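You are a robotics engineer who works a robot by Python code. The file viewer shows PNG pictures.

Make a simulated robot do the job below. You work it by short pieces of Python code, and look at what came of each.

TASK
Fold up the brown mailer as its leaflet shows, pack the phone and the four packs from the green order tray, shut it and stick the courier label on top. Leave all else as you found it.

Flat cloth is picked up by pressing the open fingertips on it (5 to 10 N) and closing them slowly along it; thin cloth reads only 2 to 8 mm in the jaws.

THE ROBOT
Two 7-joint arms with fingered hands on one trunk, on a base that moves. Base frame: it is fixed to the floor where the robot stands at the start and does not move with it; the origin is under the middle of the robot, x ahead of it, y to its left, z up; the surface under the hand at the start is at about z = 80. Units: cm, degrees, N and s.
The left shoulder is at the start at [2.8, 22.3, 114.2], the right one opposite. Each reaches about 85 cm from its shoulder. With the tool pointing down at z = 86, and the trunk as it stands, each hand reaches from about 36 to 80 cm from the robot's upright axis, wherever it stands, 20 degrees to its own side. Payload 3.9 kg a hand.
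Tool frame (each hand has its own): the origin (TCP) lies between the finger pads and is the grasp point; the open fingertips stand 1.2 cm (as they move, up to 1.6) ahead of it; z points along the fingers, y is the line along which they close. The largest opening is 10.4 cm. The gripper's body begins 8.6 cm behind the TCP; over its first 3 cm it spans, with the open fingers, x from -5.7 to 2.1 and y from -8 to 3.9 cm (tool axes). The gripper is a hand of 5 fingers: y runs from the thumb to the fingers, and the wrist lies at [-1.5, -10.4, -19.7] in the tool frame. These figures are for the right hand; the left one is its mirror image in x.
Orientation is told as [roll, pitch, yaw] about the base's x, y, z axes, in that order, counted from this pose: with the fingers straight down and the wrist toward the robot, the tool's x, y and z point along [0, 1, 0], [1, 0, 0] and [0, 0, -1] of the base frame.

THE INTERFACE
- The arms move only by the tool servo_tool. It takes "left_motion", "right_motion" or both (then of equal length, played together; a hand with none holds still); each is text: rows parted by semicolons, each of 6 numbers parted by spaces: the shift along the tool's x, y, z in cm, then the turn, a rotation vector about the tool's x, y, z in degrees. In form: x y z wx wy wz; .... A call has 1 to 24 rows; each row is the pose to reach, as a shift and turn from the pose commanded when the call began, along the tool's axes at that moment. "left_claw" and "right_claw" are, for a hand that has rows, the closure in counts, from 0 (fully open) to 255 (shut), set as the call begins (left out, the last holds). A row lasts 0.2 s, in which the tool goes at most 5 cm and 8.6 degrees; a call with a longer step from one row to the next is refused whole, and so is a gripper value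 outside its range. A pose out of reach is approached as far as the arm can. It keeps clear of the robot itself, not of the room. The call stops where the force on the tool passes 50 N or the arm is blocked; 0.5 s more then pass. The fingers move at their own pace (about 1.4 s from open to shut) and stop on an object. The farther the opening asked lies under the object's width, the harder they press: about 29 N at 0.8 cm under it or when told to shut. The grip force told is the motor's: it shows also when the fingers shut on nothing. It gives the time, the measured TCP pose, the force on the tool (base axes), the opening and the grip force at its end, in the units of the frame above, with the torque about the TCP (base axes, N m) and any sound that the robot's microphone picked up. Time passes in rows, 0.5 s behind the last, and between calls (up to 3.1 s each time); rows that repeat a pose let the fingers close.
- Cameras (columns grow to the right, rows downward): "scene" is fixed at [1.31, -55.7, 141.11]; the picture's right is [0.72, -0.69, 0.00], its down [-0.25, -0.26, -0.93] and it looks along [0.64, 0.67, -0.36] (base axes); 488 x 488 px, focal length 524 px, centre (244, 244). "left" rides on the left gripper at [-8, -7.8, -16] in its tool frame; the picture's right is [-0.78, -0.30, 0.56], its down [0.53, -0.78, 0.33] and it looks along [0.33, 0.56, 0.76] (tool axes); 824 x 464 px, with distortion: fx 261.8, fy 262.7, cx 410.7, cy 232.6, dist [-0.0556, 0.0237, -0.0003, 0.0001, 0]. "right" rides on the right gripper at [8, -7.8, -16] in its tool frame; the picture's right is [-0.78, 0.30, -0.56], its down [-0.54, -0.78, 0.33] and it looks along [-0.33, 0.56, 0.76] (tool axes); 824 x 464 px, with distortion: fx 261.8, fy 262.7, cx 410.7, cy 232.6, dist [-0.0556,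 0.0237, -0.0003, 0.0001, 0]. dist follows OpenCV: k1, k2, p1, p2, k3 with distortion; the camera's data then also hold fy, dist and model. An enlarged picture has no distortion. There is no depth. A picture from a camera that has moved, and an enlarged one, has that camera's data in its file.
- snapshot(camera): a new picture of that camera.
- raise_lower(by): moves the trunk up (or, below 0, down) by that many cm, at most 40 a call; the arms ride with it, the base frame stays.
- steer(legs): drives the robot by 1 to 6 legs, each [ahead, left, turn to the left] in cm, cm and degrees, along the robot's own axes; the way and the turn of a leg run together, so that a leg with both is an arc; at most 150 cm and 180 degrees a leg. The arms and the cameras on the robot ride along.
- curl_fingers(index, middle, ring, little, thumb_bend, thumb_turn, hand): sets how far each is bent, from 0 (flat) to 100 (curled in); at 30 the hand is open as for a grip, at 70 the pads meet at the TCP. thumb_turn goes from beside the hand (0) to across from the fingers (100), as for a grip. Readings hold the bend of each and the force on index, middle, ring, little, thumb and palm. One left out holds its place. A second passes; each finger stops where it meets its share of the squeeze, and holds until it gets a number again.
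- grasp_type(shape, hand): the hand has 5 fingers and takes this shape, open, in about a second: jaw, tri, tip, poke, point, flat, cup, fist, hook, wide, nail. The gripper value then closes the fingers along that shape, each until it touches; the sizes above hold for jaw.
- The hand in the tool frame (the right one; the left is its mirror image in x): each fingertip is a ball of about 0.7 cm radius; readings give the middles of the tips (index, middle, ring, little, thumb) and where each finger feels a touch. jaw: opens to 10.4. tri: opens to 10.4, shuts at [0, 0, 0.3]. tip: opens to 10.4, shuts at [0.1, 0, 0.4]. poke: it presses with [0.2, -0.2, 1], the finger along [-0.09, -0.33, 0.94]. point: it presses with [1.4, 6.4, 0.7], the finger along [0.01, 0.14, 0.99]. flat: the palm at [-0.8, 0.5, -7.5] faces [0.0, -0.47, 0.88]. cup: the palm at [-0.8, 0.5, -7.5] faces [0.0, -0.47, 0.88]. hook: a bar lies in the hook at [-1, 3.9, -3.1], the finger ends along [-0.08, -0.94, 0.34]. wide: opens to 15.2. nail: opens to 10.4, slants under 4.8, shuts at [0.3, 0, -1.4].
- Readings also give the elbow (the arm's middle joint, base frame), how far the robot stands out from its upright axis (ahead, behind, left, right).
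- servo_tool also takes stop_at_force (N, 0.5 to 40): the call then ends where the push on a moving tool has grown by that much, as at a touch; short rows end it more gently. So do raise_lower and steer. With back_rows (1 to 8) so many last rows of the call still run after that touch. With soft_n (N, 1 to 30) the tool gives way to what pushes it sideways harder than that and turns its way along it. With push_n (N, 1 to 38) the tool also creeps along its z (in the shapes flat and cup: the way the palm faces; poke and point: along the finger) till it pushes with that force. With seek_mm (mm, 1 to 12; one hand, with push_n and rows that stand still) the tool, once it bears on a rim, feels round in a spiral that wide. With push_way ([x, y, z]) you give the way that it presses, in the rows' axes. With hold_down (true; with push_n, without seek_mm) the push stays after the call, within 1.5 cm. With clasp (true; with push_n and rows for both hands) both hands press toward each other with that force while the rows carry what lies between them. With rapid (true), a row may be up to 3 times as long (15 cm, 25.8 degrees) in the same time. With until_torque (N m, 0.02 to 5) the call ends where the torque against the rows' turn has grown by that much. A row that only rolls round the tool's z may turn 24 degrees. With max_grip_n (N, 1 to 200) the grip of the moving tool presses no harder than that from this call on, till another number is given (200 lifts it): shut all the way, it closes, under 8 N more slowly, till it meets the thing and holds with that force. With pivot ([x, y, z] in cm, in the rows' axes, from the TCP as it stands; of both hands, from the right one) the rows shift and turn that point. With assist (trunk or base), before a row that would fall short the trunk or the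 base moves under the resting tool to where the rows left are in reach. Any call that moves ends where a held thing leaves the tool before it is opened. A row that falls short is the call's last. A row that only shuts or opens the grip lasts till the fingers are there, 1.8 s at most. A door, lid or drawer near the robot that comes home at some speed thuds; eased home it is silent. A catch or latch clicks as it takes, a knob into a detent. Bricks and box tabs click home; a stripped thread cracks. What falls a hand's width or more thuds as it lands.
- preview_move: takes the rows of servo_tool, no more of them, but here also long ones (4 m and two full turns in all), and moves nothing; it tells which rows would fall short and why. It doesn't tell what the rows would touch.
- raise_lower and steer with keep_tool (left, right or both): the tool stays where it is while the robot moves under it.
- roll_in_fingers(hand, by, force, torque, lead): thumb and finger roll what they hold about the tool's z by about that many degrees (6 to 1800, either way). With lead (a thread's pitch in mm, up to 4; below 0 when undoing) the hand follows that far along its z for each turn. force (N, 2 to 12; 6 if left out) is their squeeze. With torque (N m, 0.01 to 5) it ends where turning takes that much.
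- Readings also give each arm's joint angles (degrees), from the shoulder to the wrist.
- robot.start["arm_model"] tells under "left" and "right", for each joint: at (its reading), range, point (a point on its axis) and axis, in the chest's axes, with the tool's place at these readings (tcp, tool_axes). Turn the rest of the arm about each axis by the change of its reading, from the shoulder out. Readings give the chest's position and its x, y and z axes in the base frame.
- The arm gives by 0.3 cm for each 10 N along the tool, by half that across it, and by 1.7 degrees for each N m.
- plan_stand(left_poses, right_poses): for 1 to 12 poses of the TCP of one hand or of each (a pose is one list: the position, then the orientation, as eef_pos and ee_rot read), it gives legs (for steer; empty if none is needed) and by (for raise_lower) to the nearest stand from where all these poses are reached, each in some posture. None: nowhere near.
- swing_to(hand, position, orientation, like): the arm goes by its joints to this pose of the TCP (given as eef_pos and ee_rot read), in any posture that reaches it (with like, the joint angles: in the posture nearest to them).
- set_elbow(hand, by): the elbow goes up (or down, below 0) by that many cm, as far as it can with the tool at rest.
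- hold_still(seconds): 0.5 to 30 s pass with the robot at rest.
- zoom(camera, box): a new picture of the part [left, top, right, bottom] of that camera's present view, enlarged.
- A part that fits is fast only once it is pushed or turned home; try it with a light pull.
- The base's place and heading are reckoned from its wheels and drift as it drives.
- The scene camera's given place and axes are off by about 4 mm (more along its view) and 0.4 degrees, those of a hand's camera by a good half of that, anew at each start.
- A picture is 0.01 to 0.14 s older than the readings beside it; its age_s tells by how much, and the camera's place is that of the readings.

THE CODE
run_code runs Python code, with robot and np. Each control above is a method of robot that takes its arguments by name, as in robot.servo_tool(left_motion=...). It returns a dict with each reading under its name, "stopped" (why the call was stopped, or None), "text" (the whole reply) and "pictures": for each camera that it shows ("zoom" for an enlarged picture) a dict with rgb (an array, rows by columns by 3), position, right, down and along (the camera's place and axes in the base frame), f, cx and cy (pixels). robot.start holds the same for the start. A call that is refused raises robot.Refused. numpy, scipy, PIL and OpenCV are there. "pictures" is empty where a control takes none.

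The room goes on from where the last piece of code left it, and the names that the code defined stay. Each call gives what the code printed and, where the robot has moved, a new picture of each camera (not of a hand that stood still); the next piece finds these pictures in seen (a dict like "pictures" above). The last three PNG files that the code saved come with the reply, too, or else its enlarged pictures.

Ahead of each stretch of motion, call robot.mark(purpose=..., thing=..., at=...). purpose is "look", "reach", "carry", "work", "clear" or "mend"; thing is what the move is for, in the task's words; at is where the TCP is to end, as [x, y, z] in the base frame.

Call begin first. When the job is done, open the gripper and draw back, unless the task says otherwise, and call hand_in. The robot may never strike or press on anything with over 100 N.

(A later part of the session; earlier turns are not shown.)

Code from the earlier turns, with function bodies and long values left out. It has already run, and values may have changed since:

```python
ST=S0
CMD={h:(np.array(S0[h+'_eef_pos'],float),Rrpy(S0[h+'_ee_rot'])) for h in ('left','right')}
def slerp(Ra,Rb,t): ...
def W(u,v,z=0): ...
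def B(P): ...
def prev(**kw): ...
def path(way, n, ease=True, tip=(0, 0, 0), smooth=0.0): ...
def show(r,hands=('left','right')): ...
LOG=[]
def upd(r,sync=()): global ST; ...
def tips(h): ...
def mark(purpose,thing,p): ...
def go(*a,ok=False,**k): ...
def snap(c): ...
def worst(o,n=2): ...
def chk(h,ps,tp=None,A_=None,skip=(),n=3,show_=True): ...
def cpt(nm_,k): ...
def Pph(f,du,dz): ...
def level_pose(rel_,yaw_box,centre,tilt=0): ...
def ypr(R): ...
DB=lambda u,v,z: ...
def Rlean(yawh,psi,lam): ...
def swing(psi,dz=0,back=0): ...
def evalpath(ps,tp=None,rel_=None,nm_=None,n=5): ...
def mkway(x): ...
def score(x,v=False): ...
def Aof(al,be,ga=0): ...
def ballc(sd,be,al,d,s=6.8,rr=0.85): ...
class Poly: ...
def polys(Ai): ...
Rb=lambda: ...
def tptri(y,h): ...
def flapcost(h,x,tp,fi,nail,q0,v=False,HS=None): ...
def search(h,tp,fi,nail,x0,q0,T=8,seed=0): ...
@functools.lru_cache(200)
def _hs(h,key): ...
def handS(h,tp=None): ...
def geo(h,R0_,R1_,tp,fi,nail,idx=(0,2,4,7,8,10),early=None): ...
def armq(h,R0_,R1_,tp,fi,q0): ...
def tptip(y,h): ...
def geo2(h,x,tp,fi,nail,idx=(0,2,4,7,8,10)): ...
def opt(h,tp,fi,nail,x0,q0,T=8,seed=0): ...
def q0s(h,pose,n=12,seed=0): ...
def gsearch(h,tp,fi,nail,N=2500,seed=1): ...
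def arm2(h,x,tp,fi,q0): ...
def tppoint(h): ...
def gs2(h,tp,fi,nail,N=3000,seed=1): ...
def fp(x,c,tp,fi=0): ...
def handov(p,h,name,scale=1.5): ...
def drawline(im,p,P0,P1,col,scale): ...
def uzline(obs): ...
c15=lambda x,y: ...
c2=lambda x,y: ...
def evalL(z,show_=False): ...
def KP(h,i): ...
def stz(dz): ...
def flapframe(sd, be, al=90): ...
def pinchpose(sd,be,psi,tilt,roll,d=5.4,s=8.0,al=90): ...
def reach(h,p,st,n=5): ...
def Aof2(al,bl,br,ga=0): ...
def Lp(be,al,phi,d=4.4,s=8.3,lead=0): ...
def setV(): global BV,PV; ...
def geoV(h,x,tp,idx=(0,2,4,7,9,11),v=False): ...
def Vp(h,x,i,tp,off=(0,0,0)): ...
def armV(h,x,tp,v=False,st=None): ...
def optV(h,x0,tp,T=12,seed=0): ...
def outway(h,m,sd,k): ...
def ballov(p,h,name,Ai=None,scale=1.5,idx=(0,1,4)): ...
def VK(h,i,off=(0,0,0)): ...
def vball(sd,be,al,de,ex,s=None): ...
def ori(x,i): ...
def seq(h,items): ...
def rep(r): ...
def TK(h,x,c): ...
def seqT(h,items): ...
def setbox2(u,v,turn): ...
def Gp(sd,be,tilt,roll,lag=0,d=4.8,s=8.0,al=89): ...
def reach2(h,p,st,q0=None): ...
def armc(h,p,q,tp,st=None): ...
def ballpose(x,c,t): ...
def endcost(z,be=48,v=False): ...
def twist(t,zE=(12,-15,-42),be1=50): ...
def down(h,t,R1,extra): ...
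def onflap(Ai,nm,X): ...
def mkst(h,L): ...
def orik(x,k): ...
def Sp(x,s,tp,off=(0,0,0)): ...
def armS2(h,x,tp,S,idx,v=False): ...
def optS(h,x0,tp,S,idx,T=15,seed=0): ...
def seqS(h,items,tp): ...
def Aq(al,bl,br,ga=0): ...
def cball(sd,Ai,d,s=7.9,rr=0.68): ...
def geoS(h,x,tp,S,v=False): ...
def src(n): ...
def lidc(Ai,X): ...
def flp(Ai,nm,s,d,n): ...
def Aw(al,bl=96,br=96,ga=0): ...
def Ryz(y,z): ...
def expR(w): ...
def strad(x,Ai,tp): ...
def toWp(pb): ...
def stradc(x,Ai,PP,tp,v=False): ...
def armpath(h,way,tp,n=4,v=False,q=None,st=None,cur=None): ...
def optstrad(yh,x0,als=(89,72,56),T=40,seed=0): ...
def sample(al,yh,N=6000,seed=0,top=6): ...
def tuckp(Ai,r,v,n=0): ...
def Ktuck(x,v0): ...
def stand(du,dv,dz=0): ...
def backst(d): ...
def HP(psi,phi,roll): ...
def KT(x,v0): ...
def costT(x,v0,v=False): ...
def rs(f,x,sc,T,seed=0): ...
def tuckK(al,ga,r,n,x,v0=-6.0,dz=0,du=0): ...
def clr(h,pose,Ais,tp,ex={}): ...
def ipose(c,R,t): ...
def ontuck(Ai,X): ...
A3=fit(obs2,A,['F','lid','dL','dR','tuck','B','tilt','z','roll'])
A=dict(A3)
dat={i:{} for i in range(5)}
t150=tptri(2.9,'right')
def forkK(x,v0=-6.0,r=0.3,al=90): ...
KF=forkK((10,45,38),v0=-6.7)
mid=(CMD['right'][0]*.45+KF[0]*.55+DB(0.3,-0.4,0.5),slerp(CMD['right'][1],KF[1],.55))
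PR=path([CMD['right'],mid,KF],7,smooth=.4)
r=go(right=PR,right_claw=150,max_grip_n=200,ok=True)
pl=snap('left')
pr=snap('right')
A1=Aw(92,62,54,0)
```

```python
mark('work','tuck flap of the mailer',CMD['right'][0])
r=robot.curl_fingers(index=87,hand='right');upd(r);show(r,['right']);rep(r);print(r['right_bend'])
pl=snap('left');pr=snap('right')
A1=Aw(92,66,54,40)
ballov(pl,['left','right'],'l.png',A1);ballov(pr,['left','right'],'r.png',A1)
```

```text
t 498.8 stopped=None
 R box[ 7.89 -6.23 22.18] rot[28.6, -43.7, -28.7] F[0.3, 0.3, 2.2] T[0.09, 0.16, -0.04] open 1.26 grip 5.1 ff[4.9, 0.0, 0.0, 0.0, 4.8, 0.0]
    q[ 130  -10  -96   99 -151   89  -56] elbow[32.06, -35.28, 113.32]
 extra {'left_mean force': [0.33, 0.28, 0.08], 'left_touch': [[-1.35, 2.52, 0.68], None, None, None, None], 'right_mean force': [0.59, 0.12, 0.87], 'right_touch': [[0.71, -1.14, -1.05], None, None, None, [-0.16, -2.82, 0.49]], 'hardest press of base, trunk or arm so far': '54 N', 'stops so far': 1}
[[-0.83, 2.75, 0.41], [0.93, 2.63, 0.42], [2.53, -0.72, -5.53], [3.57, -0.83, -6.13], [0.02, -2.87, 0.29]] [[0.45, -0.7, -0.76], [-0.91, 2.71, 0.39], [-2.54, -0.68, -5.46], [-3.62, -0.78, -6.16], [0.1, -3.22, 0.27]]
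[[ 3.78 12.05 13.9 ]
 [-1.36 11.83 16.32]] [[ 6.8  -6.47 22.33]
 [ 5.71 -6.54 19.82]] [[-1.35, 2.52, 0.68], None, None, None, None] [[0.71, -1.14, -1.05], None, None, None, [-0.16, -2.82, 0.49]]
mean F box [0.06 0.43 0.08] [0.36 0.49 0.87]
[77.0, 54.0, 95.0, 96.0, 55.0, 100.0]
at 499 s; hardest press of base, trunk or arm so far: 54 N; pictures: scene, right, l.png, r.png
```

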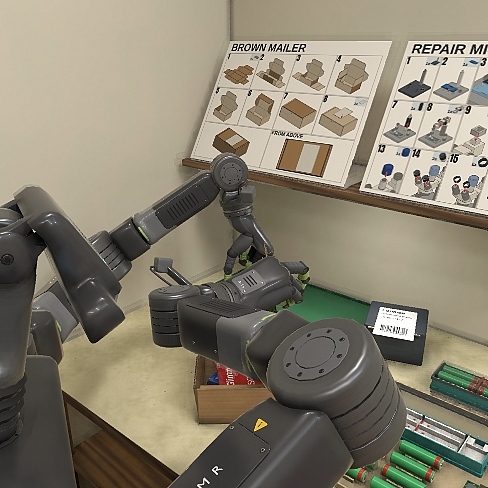

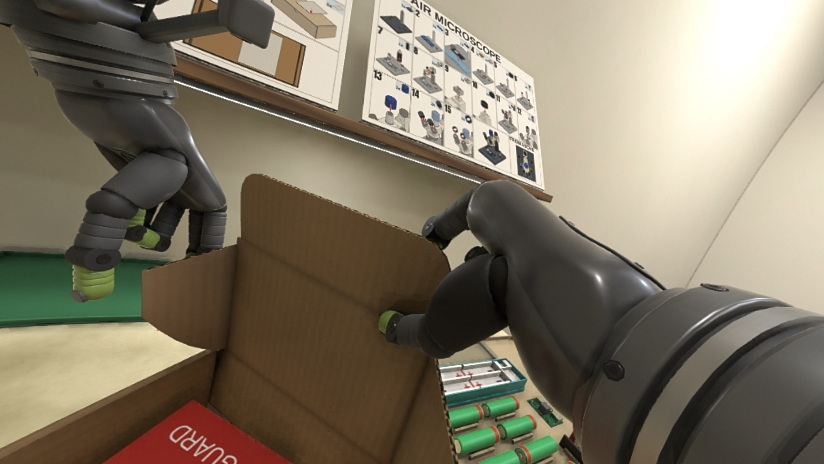

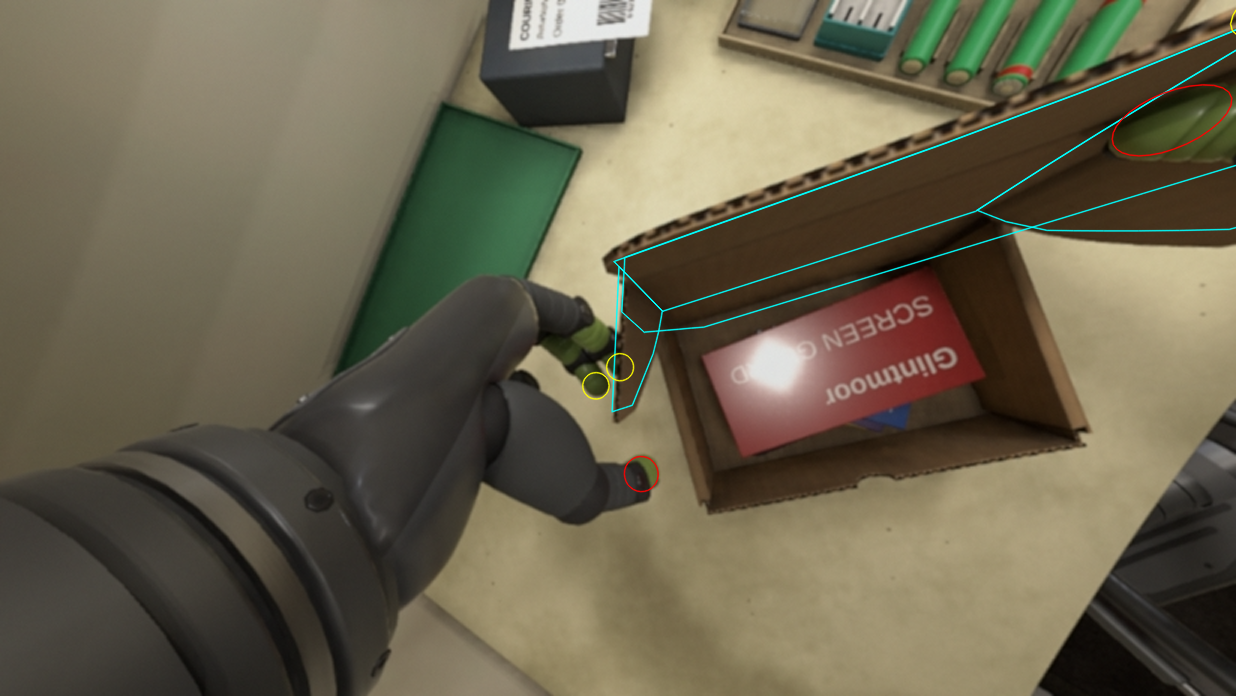

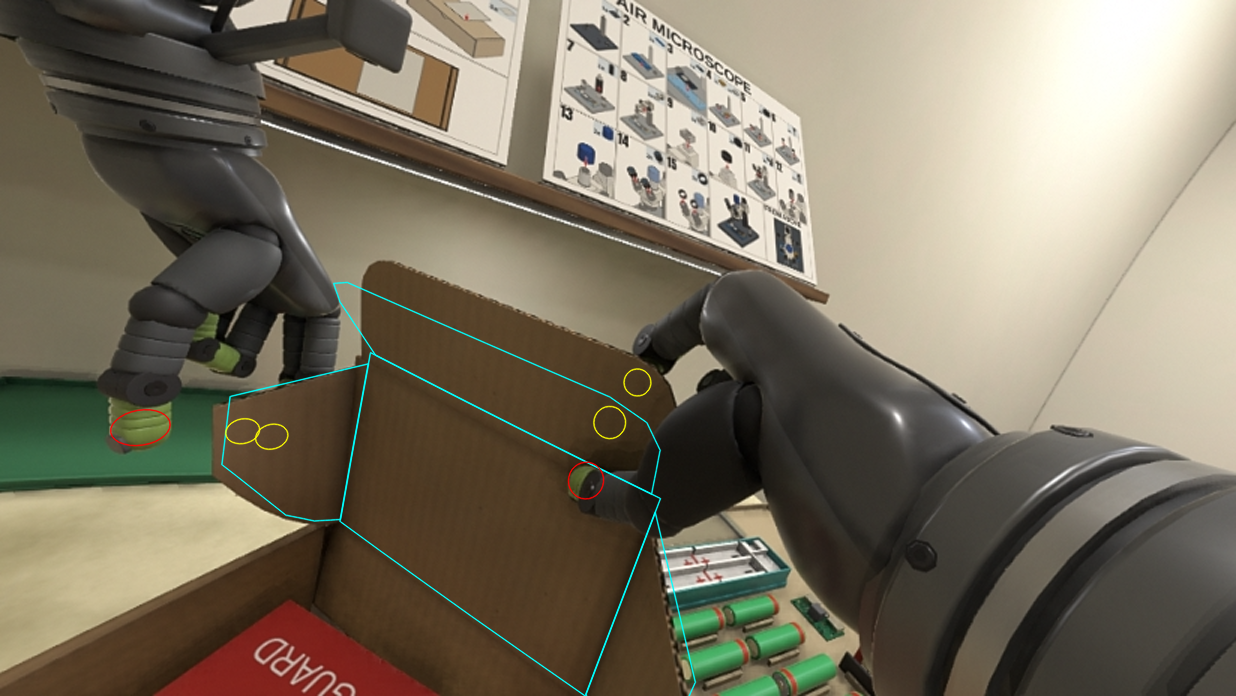

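```python
r=robot.curl_fingers(index=88,middle=86,hand='right');upd(r);show(r,['right']);rep(r);print(r['right_bend'])
pl=snap('left');pr=snap('right')
A1=Aw(90,66,54,30)
ballov(pl,['left','right'],'l.png',A1);ballov(pr,['left','right'],'r.png',A1)
```

```text
t 499.8 stopped=None
 R box[ 7.87 -6.29 22.21] rot[28.4, -43.9, -28.7] F[1.2, 1.6, 2.8] T[0.08, 0.17, -0.04] open 1.29 grip 5.6 ff[5.9, 0.0, 0.0, 0.1, 5.9, 0.0]
    q[ 130  -11  -96   99 -151   89  -56] elbow[32.06, -35.28, 113.32]
 extra {'left_mean force': [0.58, 0.19, -0.07], 'left_touch': [[-1.35, 2.47, 0.69], None, None, None, None], 'right_mean force': [0.63, 0.92, 2.57], 'right_touch': [[0.7, -1.37, -1.2], None, None, None, [-0.1, -2.88, 0.46]], 'hardest press of base, trunk or arm so far': '54 N', 'stops so far': 1}
[[-0.8, 2.85, 0.41], [0.93, 2.63, 0.42], [2.53, -0.72, -5.53], [3.57, -0.83, -6.13], [0.02, -2.87, 0.29]] [[0.55, -1.08, -1.06], [-0.97, -0.75, -1.54], [-2.54, -0.68, -5.46], [-3.62, -0.78, -6.16], [0.18, -3.27, 0.31]]
[[ 3.9  12.07 13.86]
 [-1.32 11.81 16.33]] [[ 6.32 -6.69 22.32]
 [ 5.64 -6.52 19.81]] [[-1.35, 2.47, 0.69], None, None, None, None] [[0.7, -1.37, -1.2], None, None, None, [-0.1, -2.88, 0.46]]
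mean F box [ 0.3   0.53 -0.07] [-0.15  1.1   2.57]
[78.0, 79.0, 95.0, 96.0, 55.0, 99.0]
at 500 s; hardest press of base, trunk or arm so far: 54 N; pictures: scene, l.png, r.png
```

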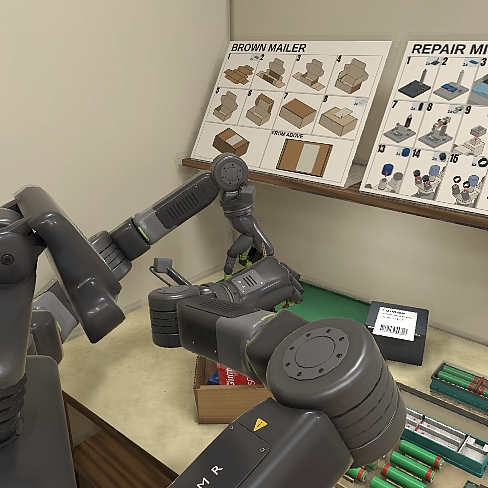

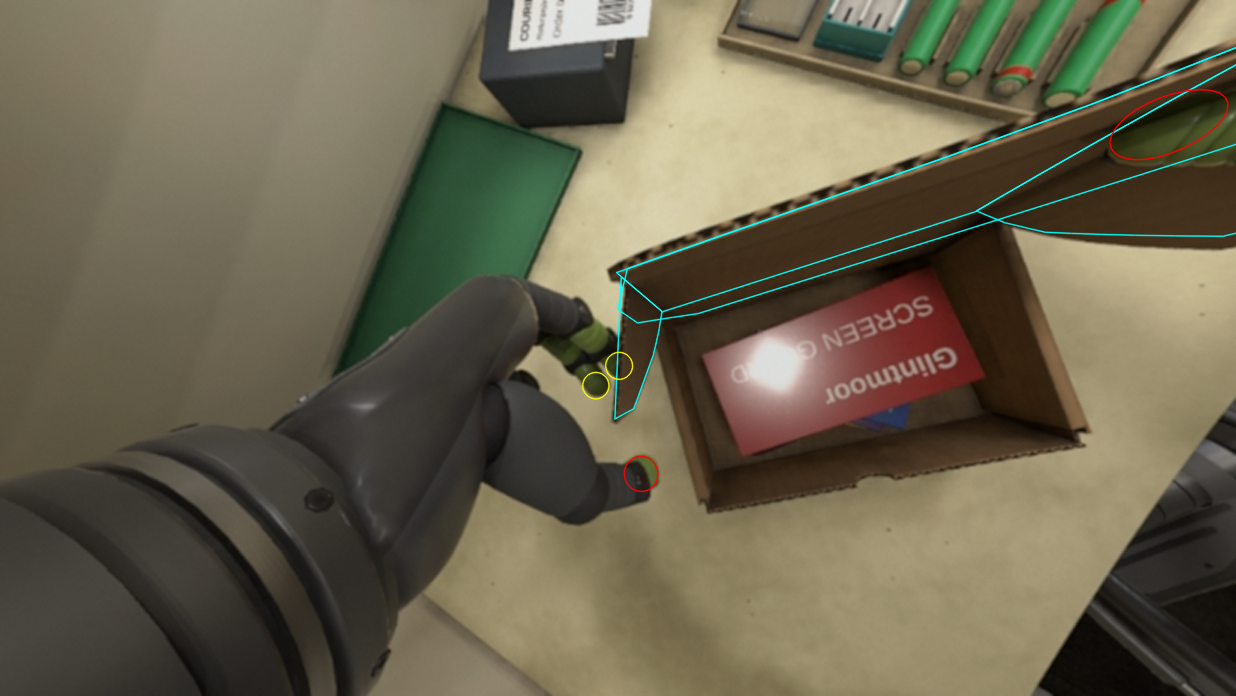

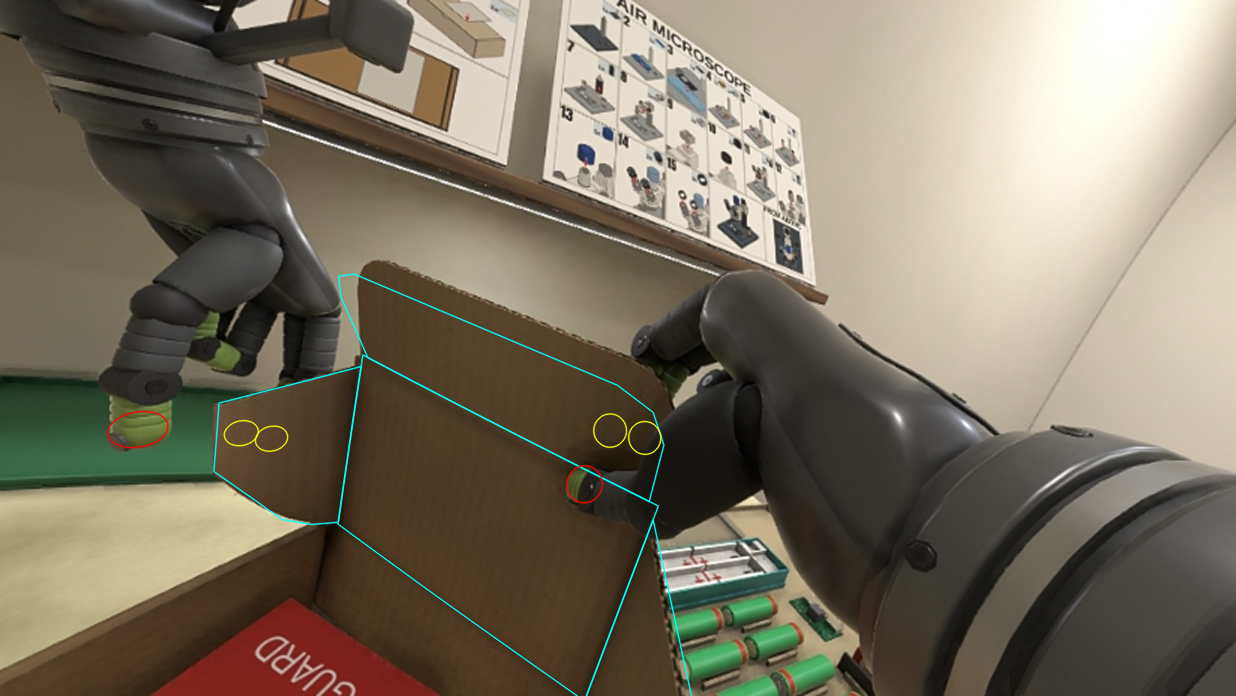

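```python
r=robot.hold_still(seconds=0.6);upd(r);show(r,['right']);rep(r);print(r['right_bend'])
pl=snap('left');pr=snap('right')
for ga in (12,):
    A1=Aw(89.5,66,54,ga)
    ballov(pl,['left','right'],'l.png',A1);ballov(pr,['left','right'],'r.png',A1)
print(ontuck(A1,B(tips('right'))))
```

```text
t 500.4 stopped=None
 R box[ 7.87 -6.28 22.2 ] rot[28.4, -43.9, -28.7] F[0.3, 1.0, 2.3] T[0.08, 0.17, -0.01] open 1.28 grip 6.2 ff[5.9, 0.1, 0.0, 0.0, 5.9, 0.0]
    q[ 130  -11  -96   99 -151   89  -56] elbow[32.06, -35.28, 113.32]
 extra {'left_mean force': [0.49, -0.11, -0.26], 'left_touch': [[-1.34, 2.52, 0.58], None, None, None, None], 'right_mean force': [0.56, 0.78, 2.89], 'right_touch': [[0.73, -1.25, -1.14], None, None, None, [-0.07, -2.93, 0.51]], 'hardest press of base, trunk or arm so far': '54 N', 'stops so far': 1}
[[-0.93, 2.8, 0.26], [0.93, 2.63, 0.42], [2.53, -0.72, -5.53], [3.57, -0.83, -6.13], [0.02, -2.87, 0.29]] [[0.55, -1.08, -1.06], [-0.86, -1.28, -1.88], [-2.54, -0.68, -5.46], [-3.62, -0.78, -6.16], [0.18, -3.27, 0.31]]
[[ 3.95 11.99 14.03]
 [-1.32 11.82 16.32]] [[ 6.31 -6.68 22.31]
 [ 5.63 -6.51 19.8 ]] [[-1.34, 2.52, 0.58], None, None, None, None] [[0.73, -1.25, -1.14], None, None, None, [-0.07, -2.93, 0.51]]
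mean F box [ 0.44  0.25 -0.26] [-0.11  0.95  2.89]
[78.0, 81.0, 95.0, 96.0, 55.0, 99.0]
[[  2.75  -6.68   0.02]
 [  2.61  -8.31  -0.17]
 [  4.76 -11.68  -0.22]
 [  4.73 -12.96  -0.38]
 [  0.45  -6.51   1.22]]
at 500 s; hardest press of base, trunk or arm so far: 54 N; pictures: scene, l.png, r.png
```

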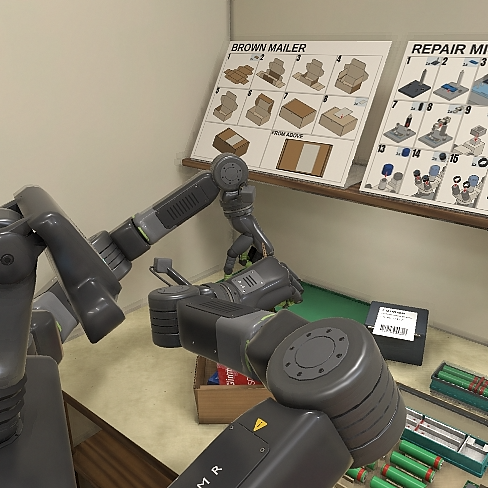

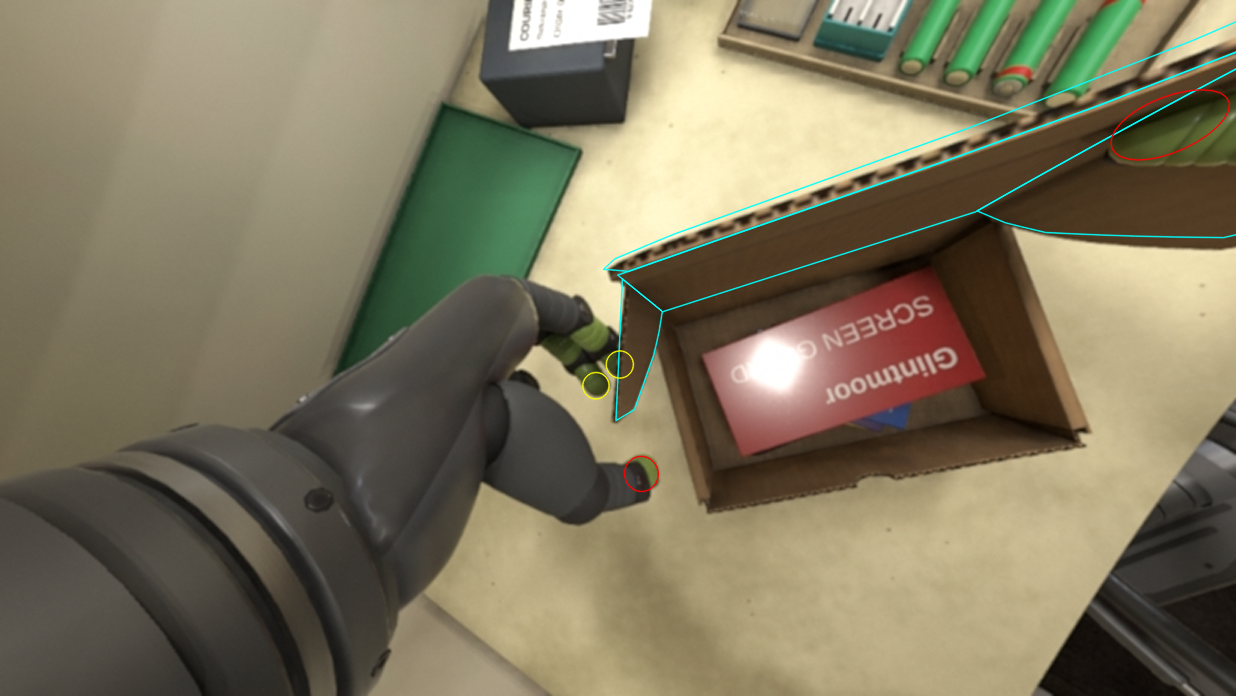

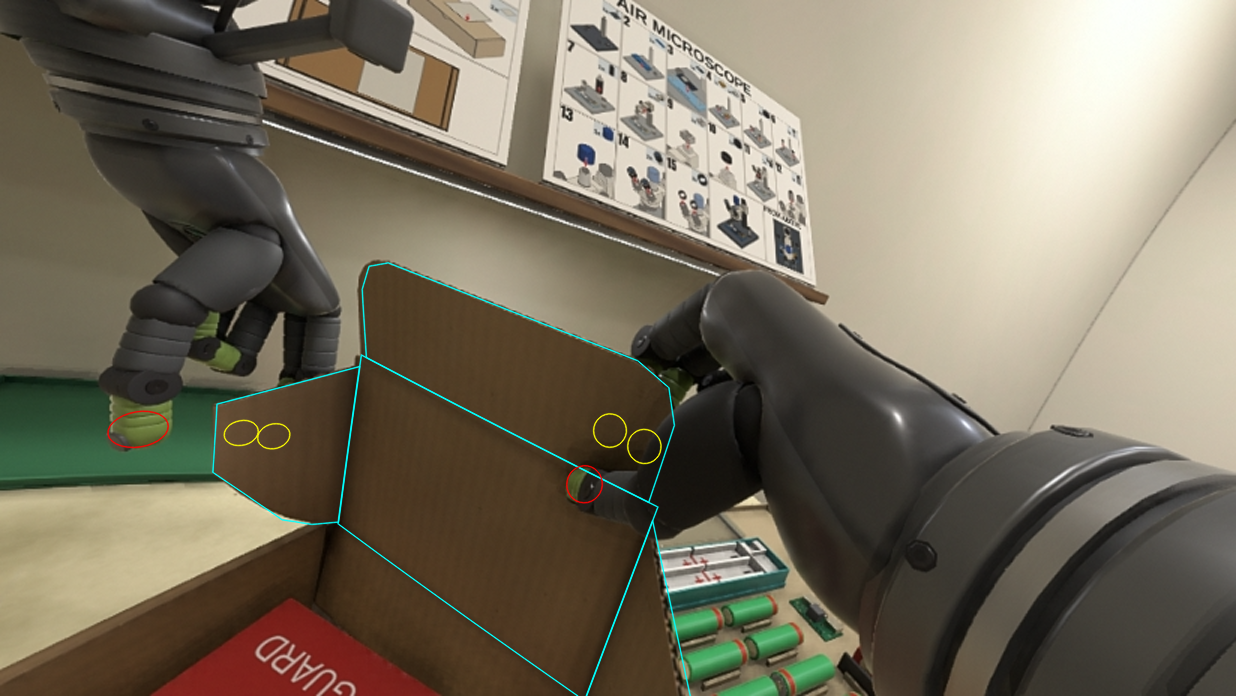

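```python
r=robot.hold_still(seconds=1.5);upd(r);show(r,['right']);rep(r);print(r['right_bend'])
pl=snap('left');pr=snap('right')
A1=Aw(88.5,66,54,15)
ballov(pl,['left','right'],'l.png',A1);ballov(pr,['left','right'],'r.png',A1)
print(ontuck(A1,B(tips('right'))))
```

```text
t 501.9 stopped=None
 R box[ 7.86 -6.29 22.2 ] rot[28.4, -43.9, -28.7] F[0.8, 1.3, 2.5] T[0.09, 0.17, 0.03] open 1.29 grip 5.2 ff[5.8, 0.1, 0.0, 0.0, 5.9, 0.0]
    q[ 130  -11  -96   99 -151   89  -56] elbow[32.06, -35.28, 113.32]
 extra {'left_mean force': [0.34, -0.12, 0.1], 'left_touch': [[-1.2, 2.48, 0.7], None, None, None, None], 'right_mean force': [0.52, 1.35, 2.63], 'right_touch': [[0.73, -1.3, -1.2], None, None, None, [-0.17, -2.93, 0.53]], 'hardest press of base, trunk or arm so far': '54 N', 'stops so far': 1}
[[-0.77, 2.77, 0.44], [0.93, 2.63, 0.42], [2.53, -0.72, -5.53], [3.57, -0.83, -6.13], [0.02, -2.87, 0.29]] [[0.55, -1.08, -1.06], [-0.86, -1.28, -1.88], [-2.54, -0.68, -5.46], [-3.62, -0.78, -6.16], [0.18, -3.27, 0.31]]
[[ 3.8  12.08 13.87]
 [-1.33 11.81 16.33]] [[ 6.3  -6.69 22.31]
 [ 5.62 -6.52 19.8 ]] [[-1.2, 2.48, 0.7], None, None, None, None] [[0.73, -1.3, -1.2], None, None, None, [-0.17, -2.93, 0.53]]
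mean F box [0.33 0.14 0.1 ] [-0.53  1.35  2.63]
[78.0, 81.0, 95.0, 96.0, 55.0, 99.0]
[[  2.69  -6.69  -0.38]
 [  2.54  -8.32  -0.55]
 [  4.68 -11.69  -0.75]
 [  4.63 -12.97  -0.91]
 [  0.48  -6.52   0.99]]
at 502 s; hardest press of base, trunk or arm so far: 54 N; pictures: scene, l.png, r.png
```

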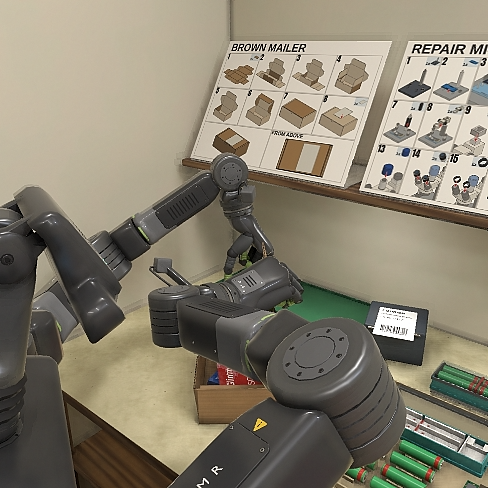

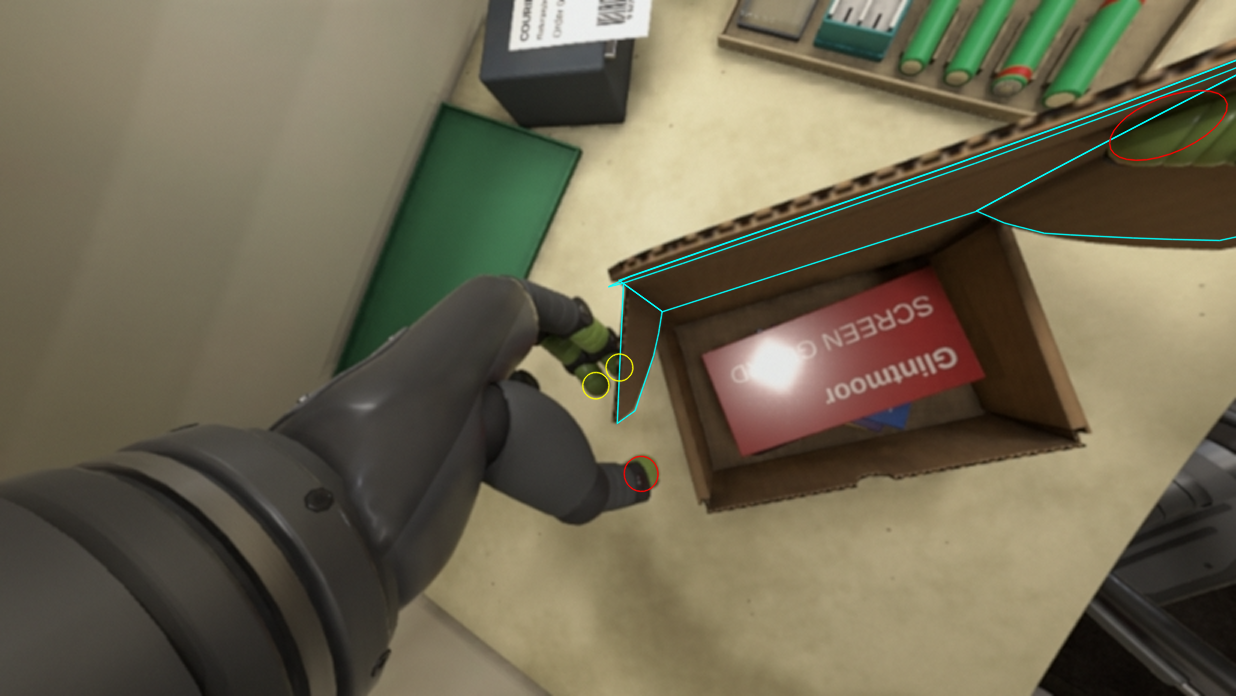

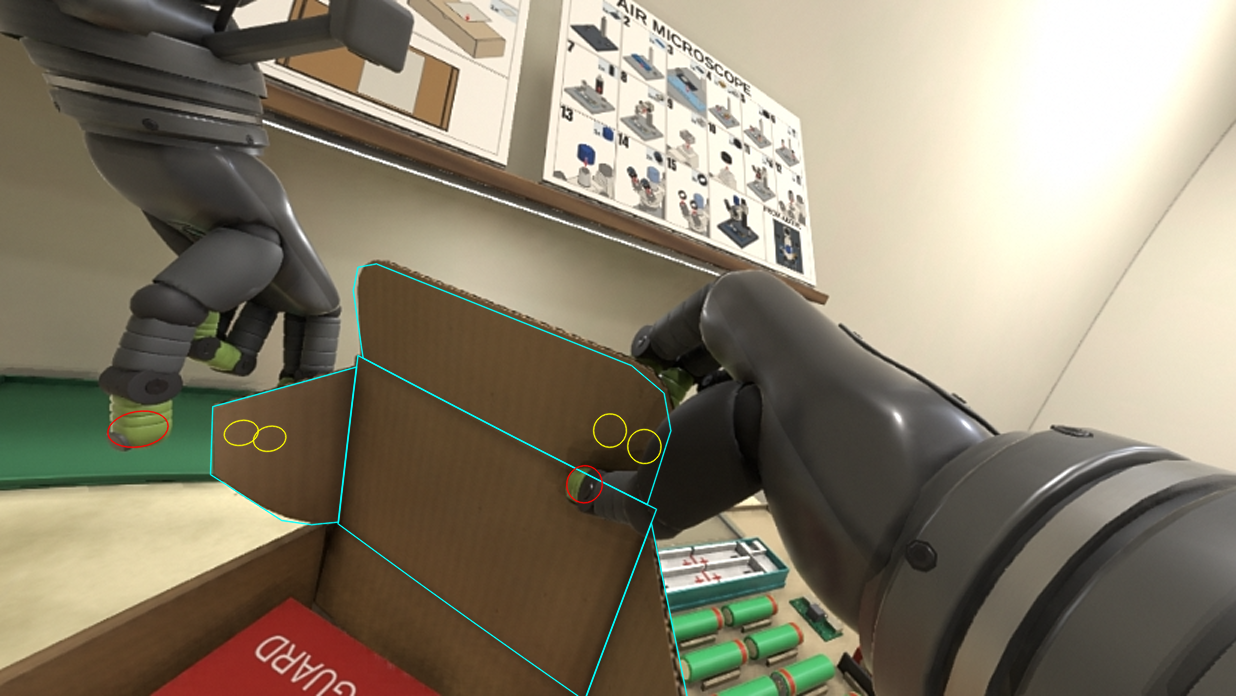

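```python
r=robot.curl_fingers(index=90,middle=92,hand='right');upd(r);show(r,['right']);rep(r);print(r['right_bend']);print(r['text'][:200])
pl=snap('left');pr=snap('right')
A1=Aw(89,66,54,25)
ballov(pl,['left','right'],'l.png',A1);ballov(pr,['left','right'],'r.png',A1)
print(ontuck(A1,B(tips('right'))))
```

```text
t 503.2 stopped=None
 R box[ 7.85 -6.29 22.2 ] rot[28.4, -43.8, -28.2] F[0.8, 1.5, 2.4] T[0.07, 0.26, 0.13] open 1.66 grip 8.4 ff[0.8, 7.8, 0.0, 0.1, 8.4, 0.1]
    q[ 130  -10  -96   99 -151   89  -56] elbow[32.52, -35.3, 113.58]
 extra {'left_mean force': [0.46, 0.28, -0.05], 'left_touch': [[-1.31, 2.5, 0.72], None, None, None, None], 'right_mean force': [0.32, 0.64, 2.78], 'right_touch': [[0.76, -1.86, -1.92], [-0.64, -2.27, -2.22], None, None, [0.09, -3.19, 0.55]], 'hardest press of base, trunk or arm so far': '54 N', 'stops so far': 1}
[[-0.75, 2.89, 0.35], [0.93, 2.63, 0.42], [2.53, -0.72, -5.53], [3.57, -0.83, -6.13], [0.02, -2.87, 0.29]] [[0.54, -1.37, -1.72], [-1.0, -1.65, -2.58], [-2.54, -0.68, -5.46], [-3.62, -0.78, -6.16], [0.3, -3.71, 0.42]]
[[ 3.93 12.14 13.88]
 [-1.33 11.81 16.32]] [[ 5.78 -7.16 22.53]
 [ 5.29 -6.46 19.47]] [[-1.31, 2.5, 0.72], None, None, None, None] [[0.76, -1.86, -1.92], [-0.64, -2.27, -2.22], None, None, [0.09, -3.19, 0.55]]
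mean F box [ 0.15  0.52 -0.05] [-0.19  0.69  2.78]
[81.0, 84.0, 95.0, 96.0, 43.0, 100.0]
t: 503.2
left_eef_pos: [67.14, 12.8, 95.34]
left_ee_rot: [-9.1, 25.7, -30.4]
left_contact_force: [1.0, 0.2, -0.3]
left_mean force: [0.46, 0.28, -0.05]
left_wrist_torque: [0.01, -0.03, 0.03]
left_openi
[[  3.06  -7.16  -0.35]
 [  2.81  -8.93  -0.47]
 [  4.52 -11.7   -1.45]
 [  4.45 -12.98  -1.61]
 [  0.53  -6.46   1.44]]
at 503 s; hardest press of base, trunk or arm so far: 54 N; pictures: scene, right, l.png, r.png
```

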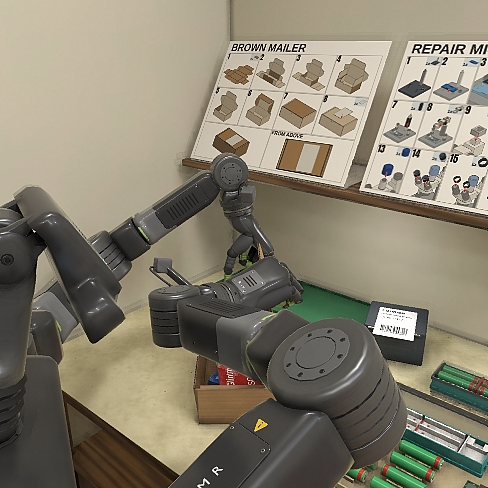

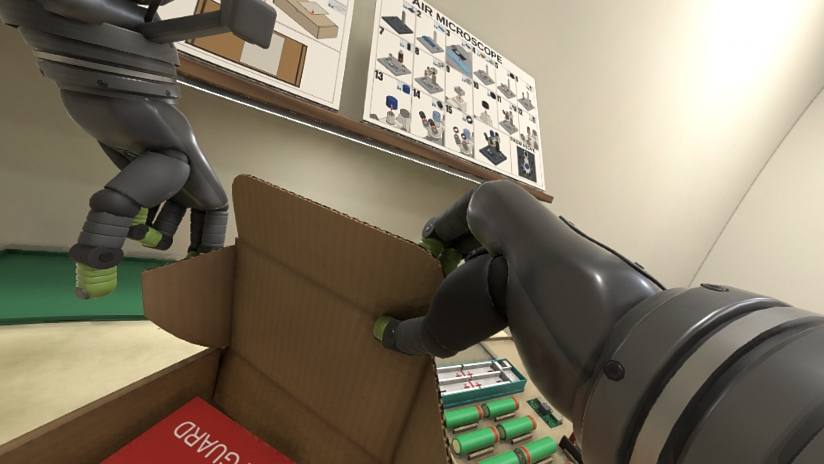

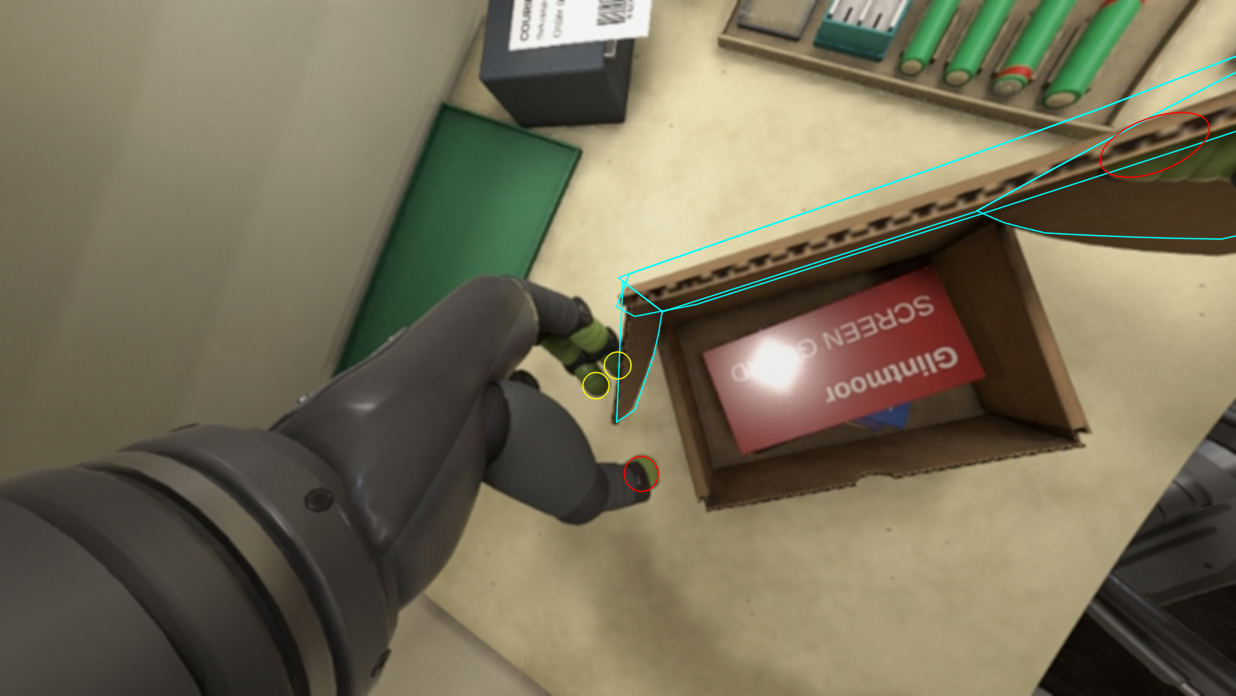

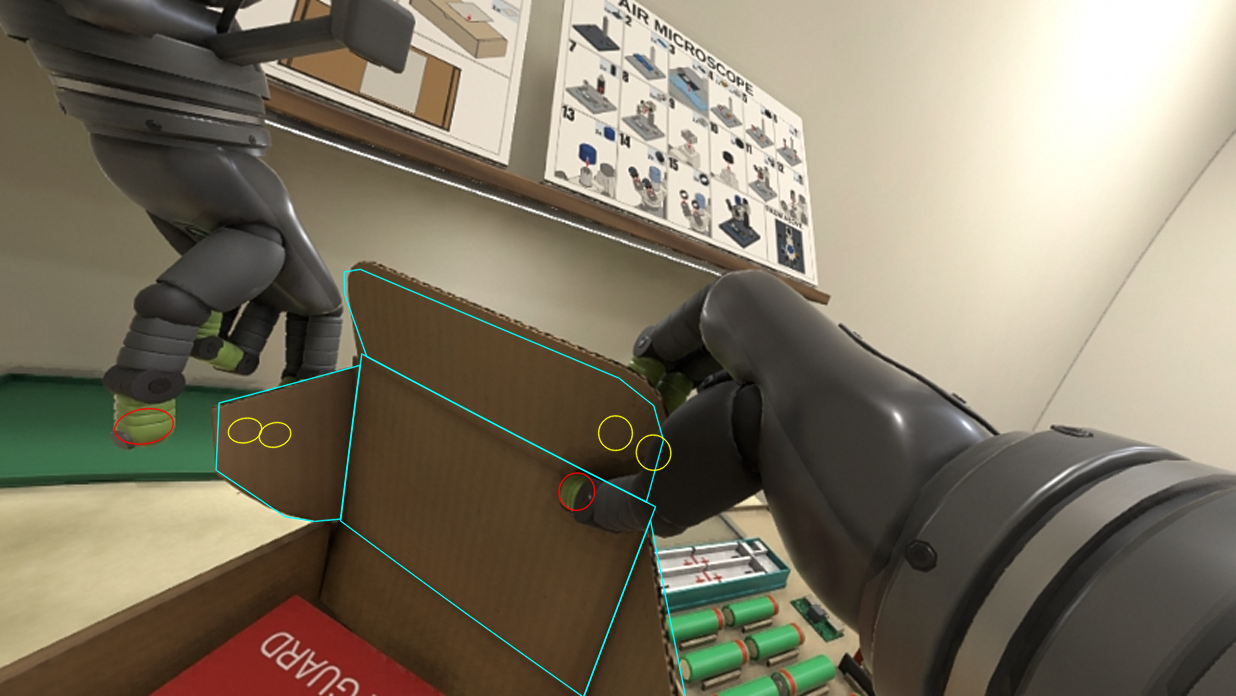

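```python
r=robot.curl_fingers(index=90,thumb_bend=60,hand='right');upd(r);show(r,['right']);rep(r);print(r['right_bend'])
pl=snap('left');pr=snap('right')
A1=Aw(90,66,54,35)
ballov(pl,['left','right'],'l.png',A1);ballov(pr,['left','right'],'r.png',A1)
print(ontuck(A1,B(tips('right'))))
```

```text
t 504.3 stopped=None
 R box[ 7.83 -6.3  22.17] rot[28.5, -43.7, -28.5] F[-0.5, 1.2, 3.0] T[0.19, 0.27, 0.15] open 1.94 grip 10.0 ff[4.1, 6.0, 0.1, 0.0, 10.9, 0.0]
    q[ 130  -10  -96   99 -151   89  -56] elbow[32.52, -35.3, 113.58]
 extra {'left_mean force': [0.55, 0.46, 0.22], 'left_touch': [[-1.31, 2.54, 0.68], None, None, None, None], 'right_mean force': [-0.1, 1.22, 2.4], 'right_touch': [[0.68, -2.17, -1.83], [-0.57, -2.54, -2.63], None, None, [-0.14, -3.33, 0.41]], 'hardest press of base, trunk or arm so far': '54 N', 'stops so far': 1}
[[-0.91, 2.87, 0.41], [0.93, 2.63, 0.42], [2.53, -0.72, -5.53], [3.57, -0.83, -6.13], [0.02, -2.87, 0.29]] [[0.39, -1.4, -2.2], [-0.97, -1.65, -2.77], [-2.54, -0.68, -5.46], [-3.62, -0.78, -6.16], [0.1, -3.84, 0.27]]
[[ 3.94 11.98 13.87]
 [-1.33 11.81 16.33]] [[ 5.6  -7.58 22.74]
 [ 5.21 -6.73 19.38]] [[-1.31, 2.54, 0.68], None, None, None, None] [[0.68, -2.17, -1.83], [-0.57, -2.54, -2.63], None, None, [-0.14, -3.33, 0.41]]
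mean F box [0.1  0.71 0.22] [-0.9   0.83  2.4 ]
[83.0, 86.0, 95.0, 96.0, 43.0, 100.0]
[[  3.37  -7.58  -0.61]
 [  2.98  -9.03  -0.67]
 [  4.35 -11.71  -1.92]
 [  4.26 -12.99  -2.06]
 [  0.84  -6.73   1.63]]
at 504 s; hardest press of base, trunk or arm so far: 54 N; pictures: scene, l.png, r.png
```

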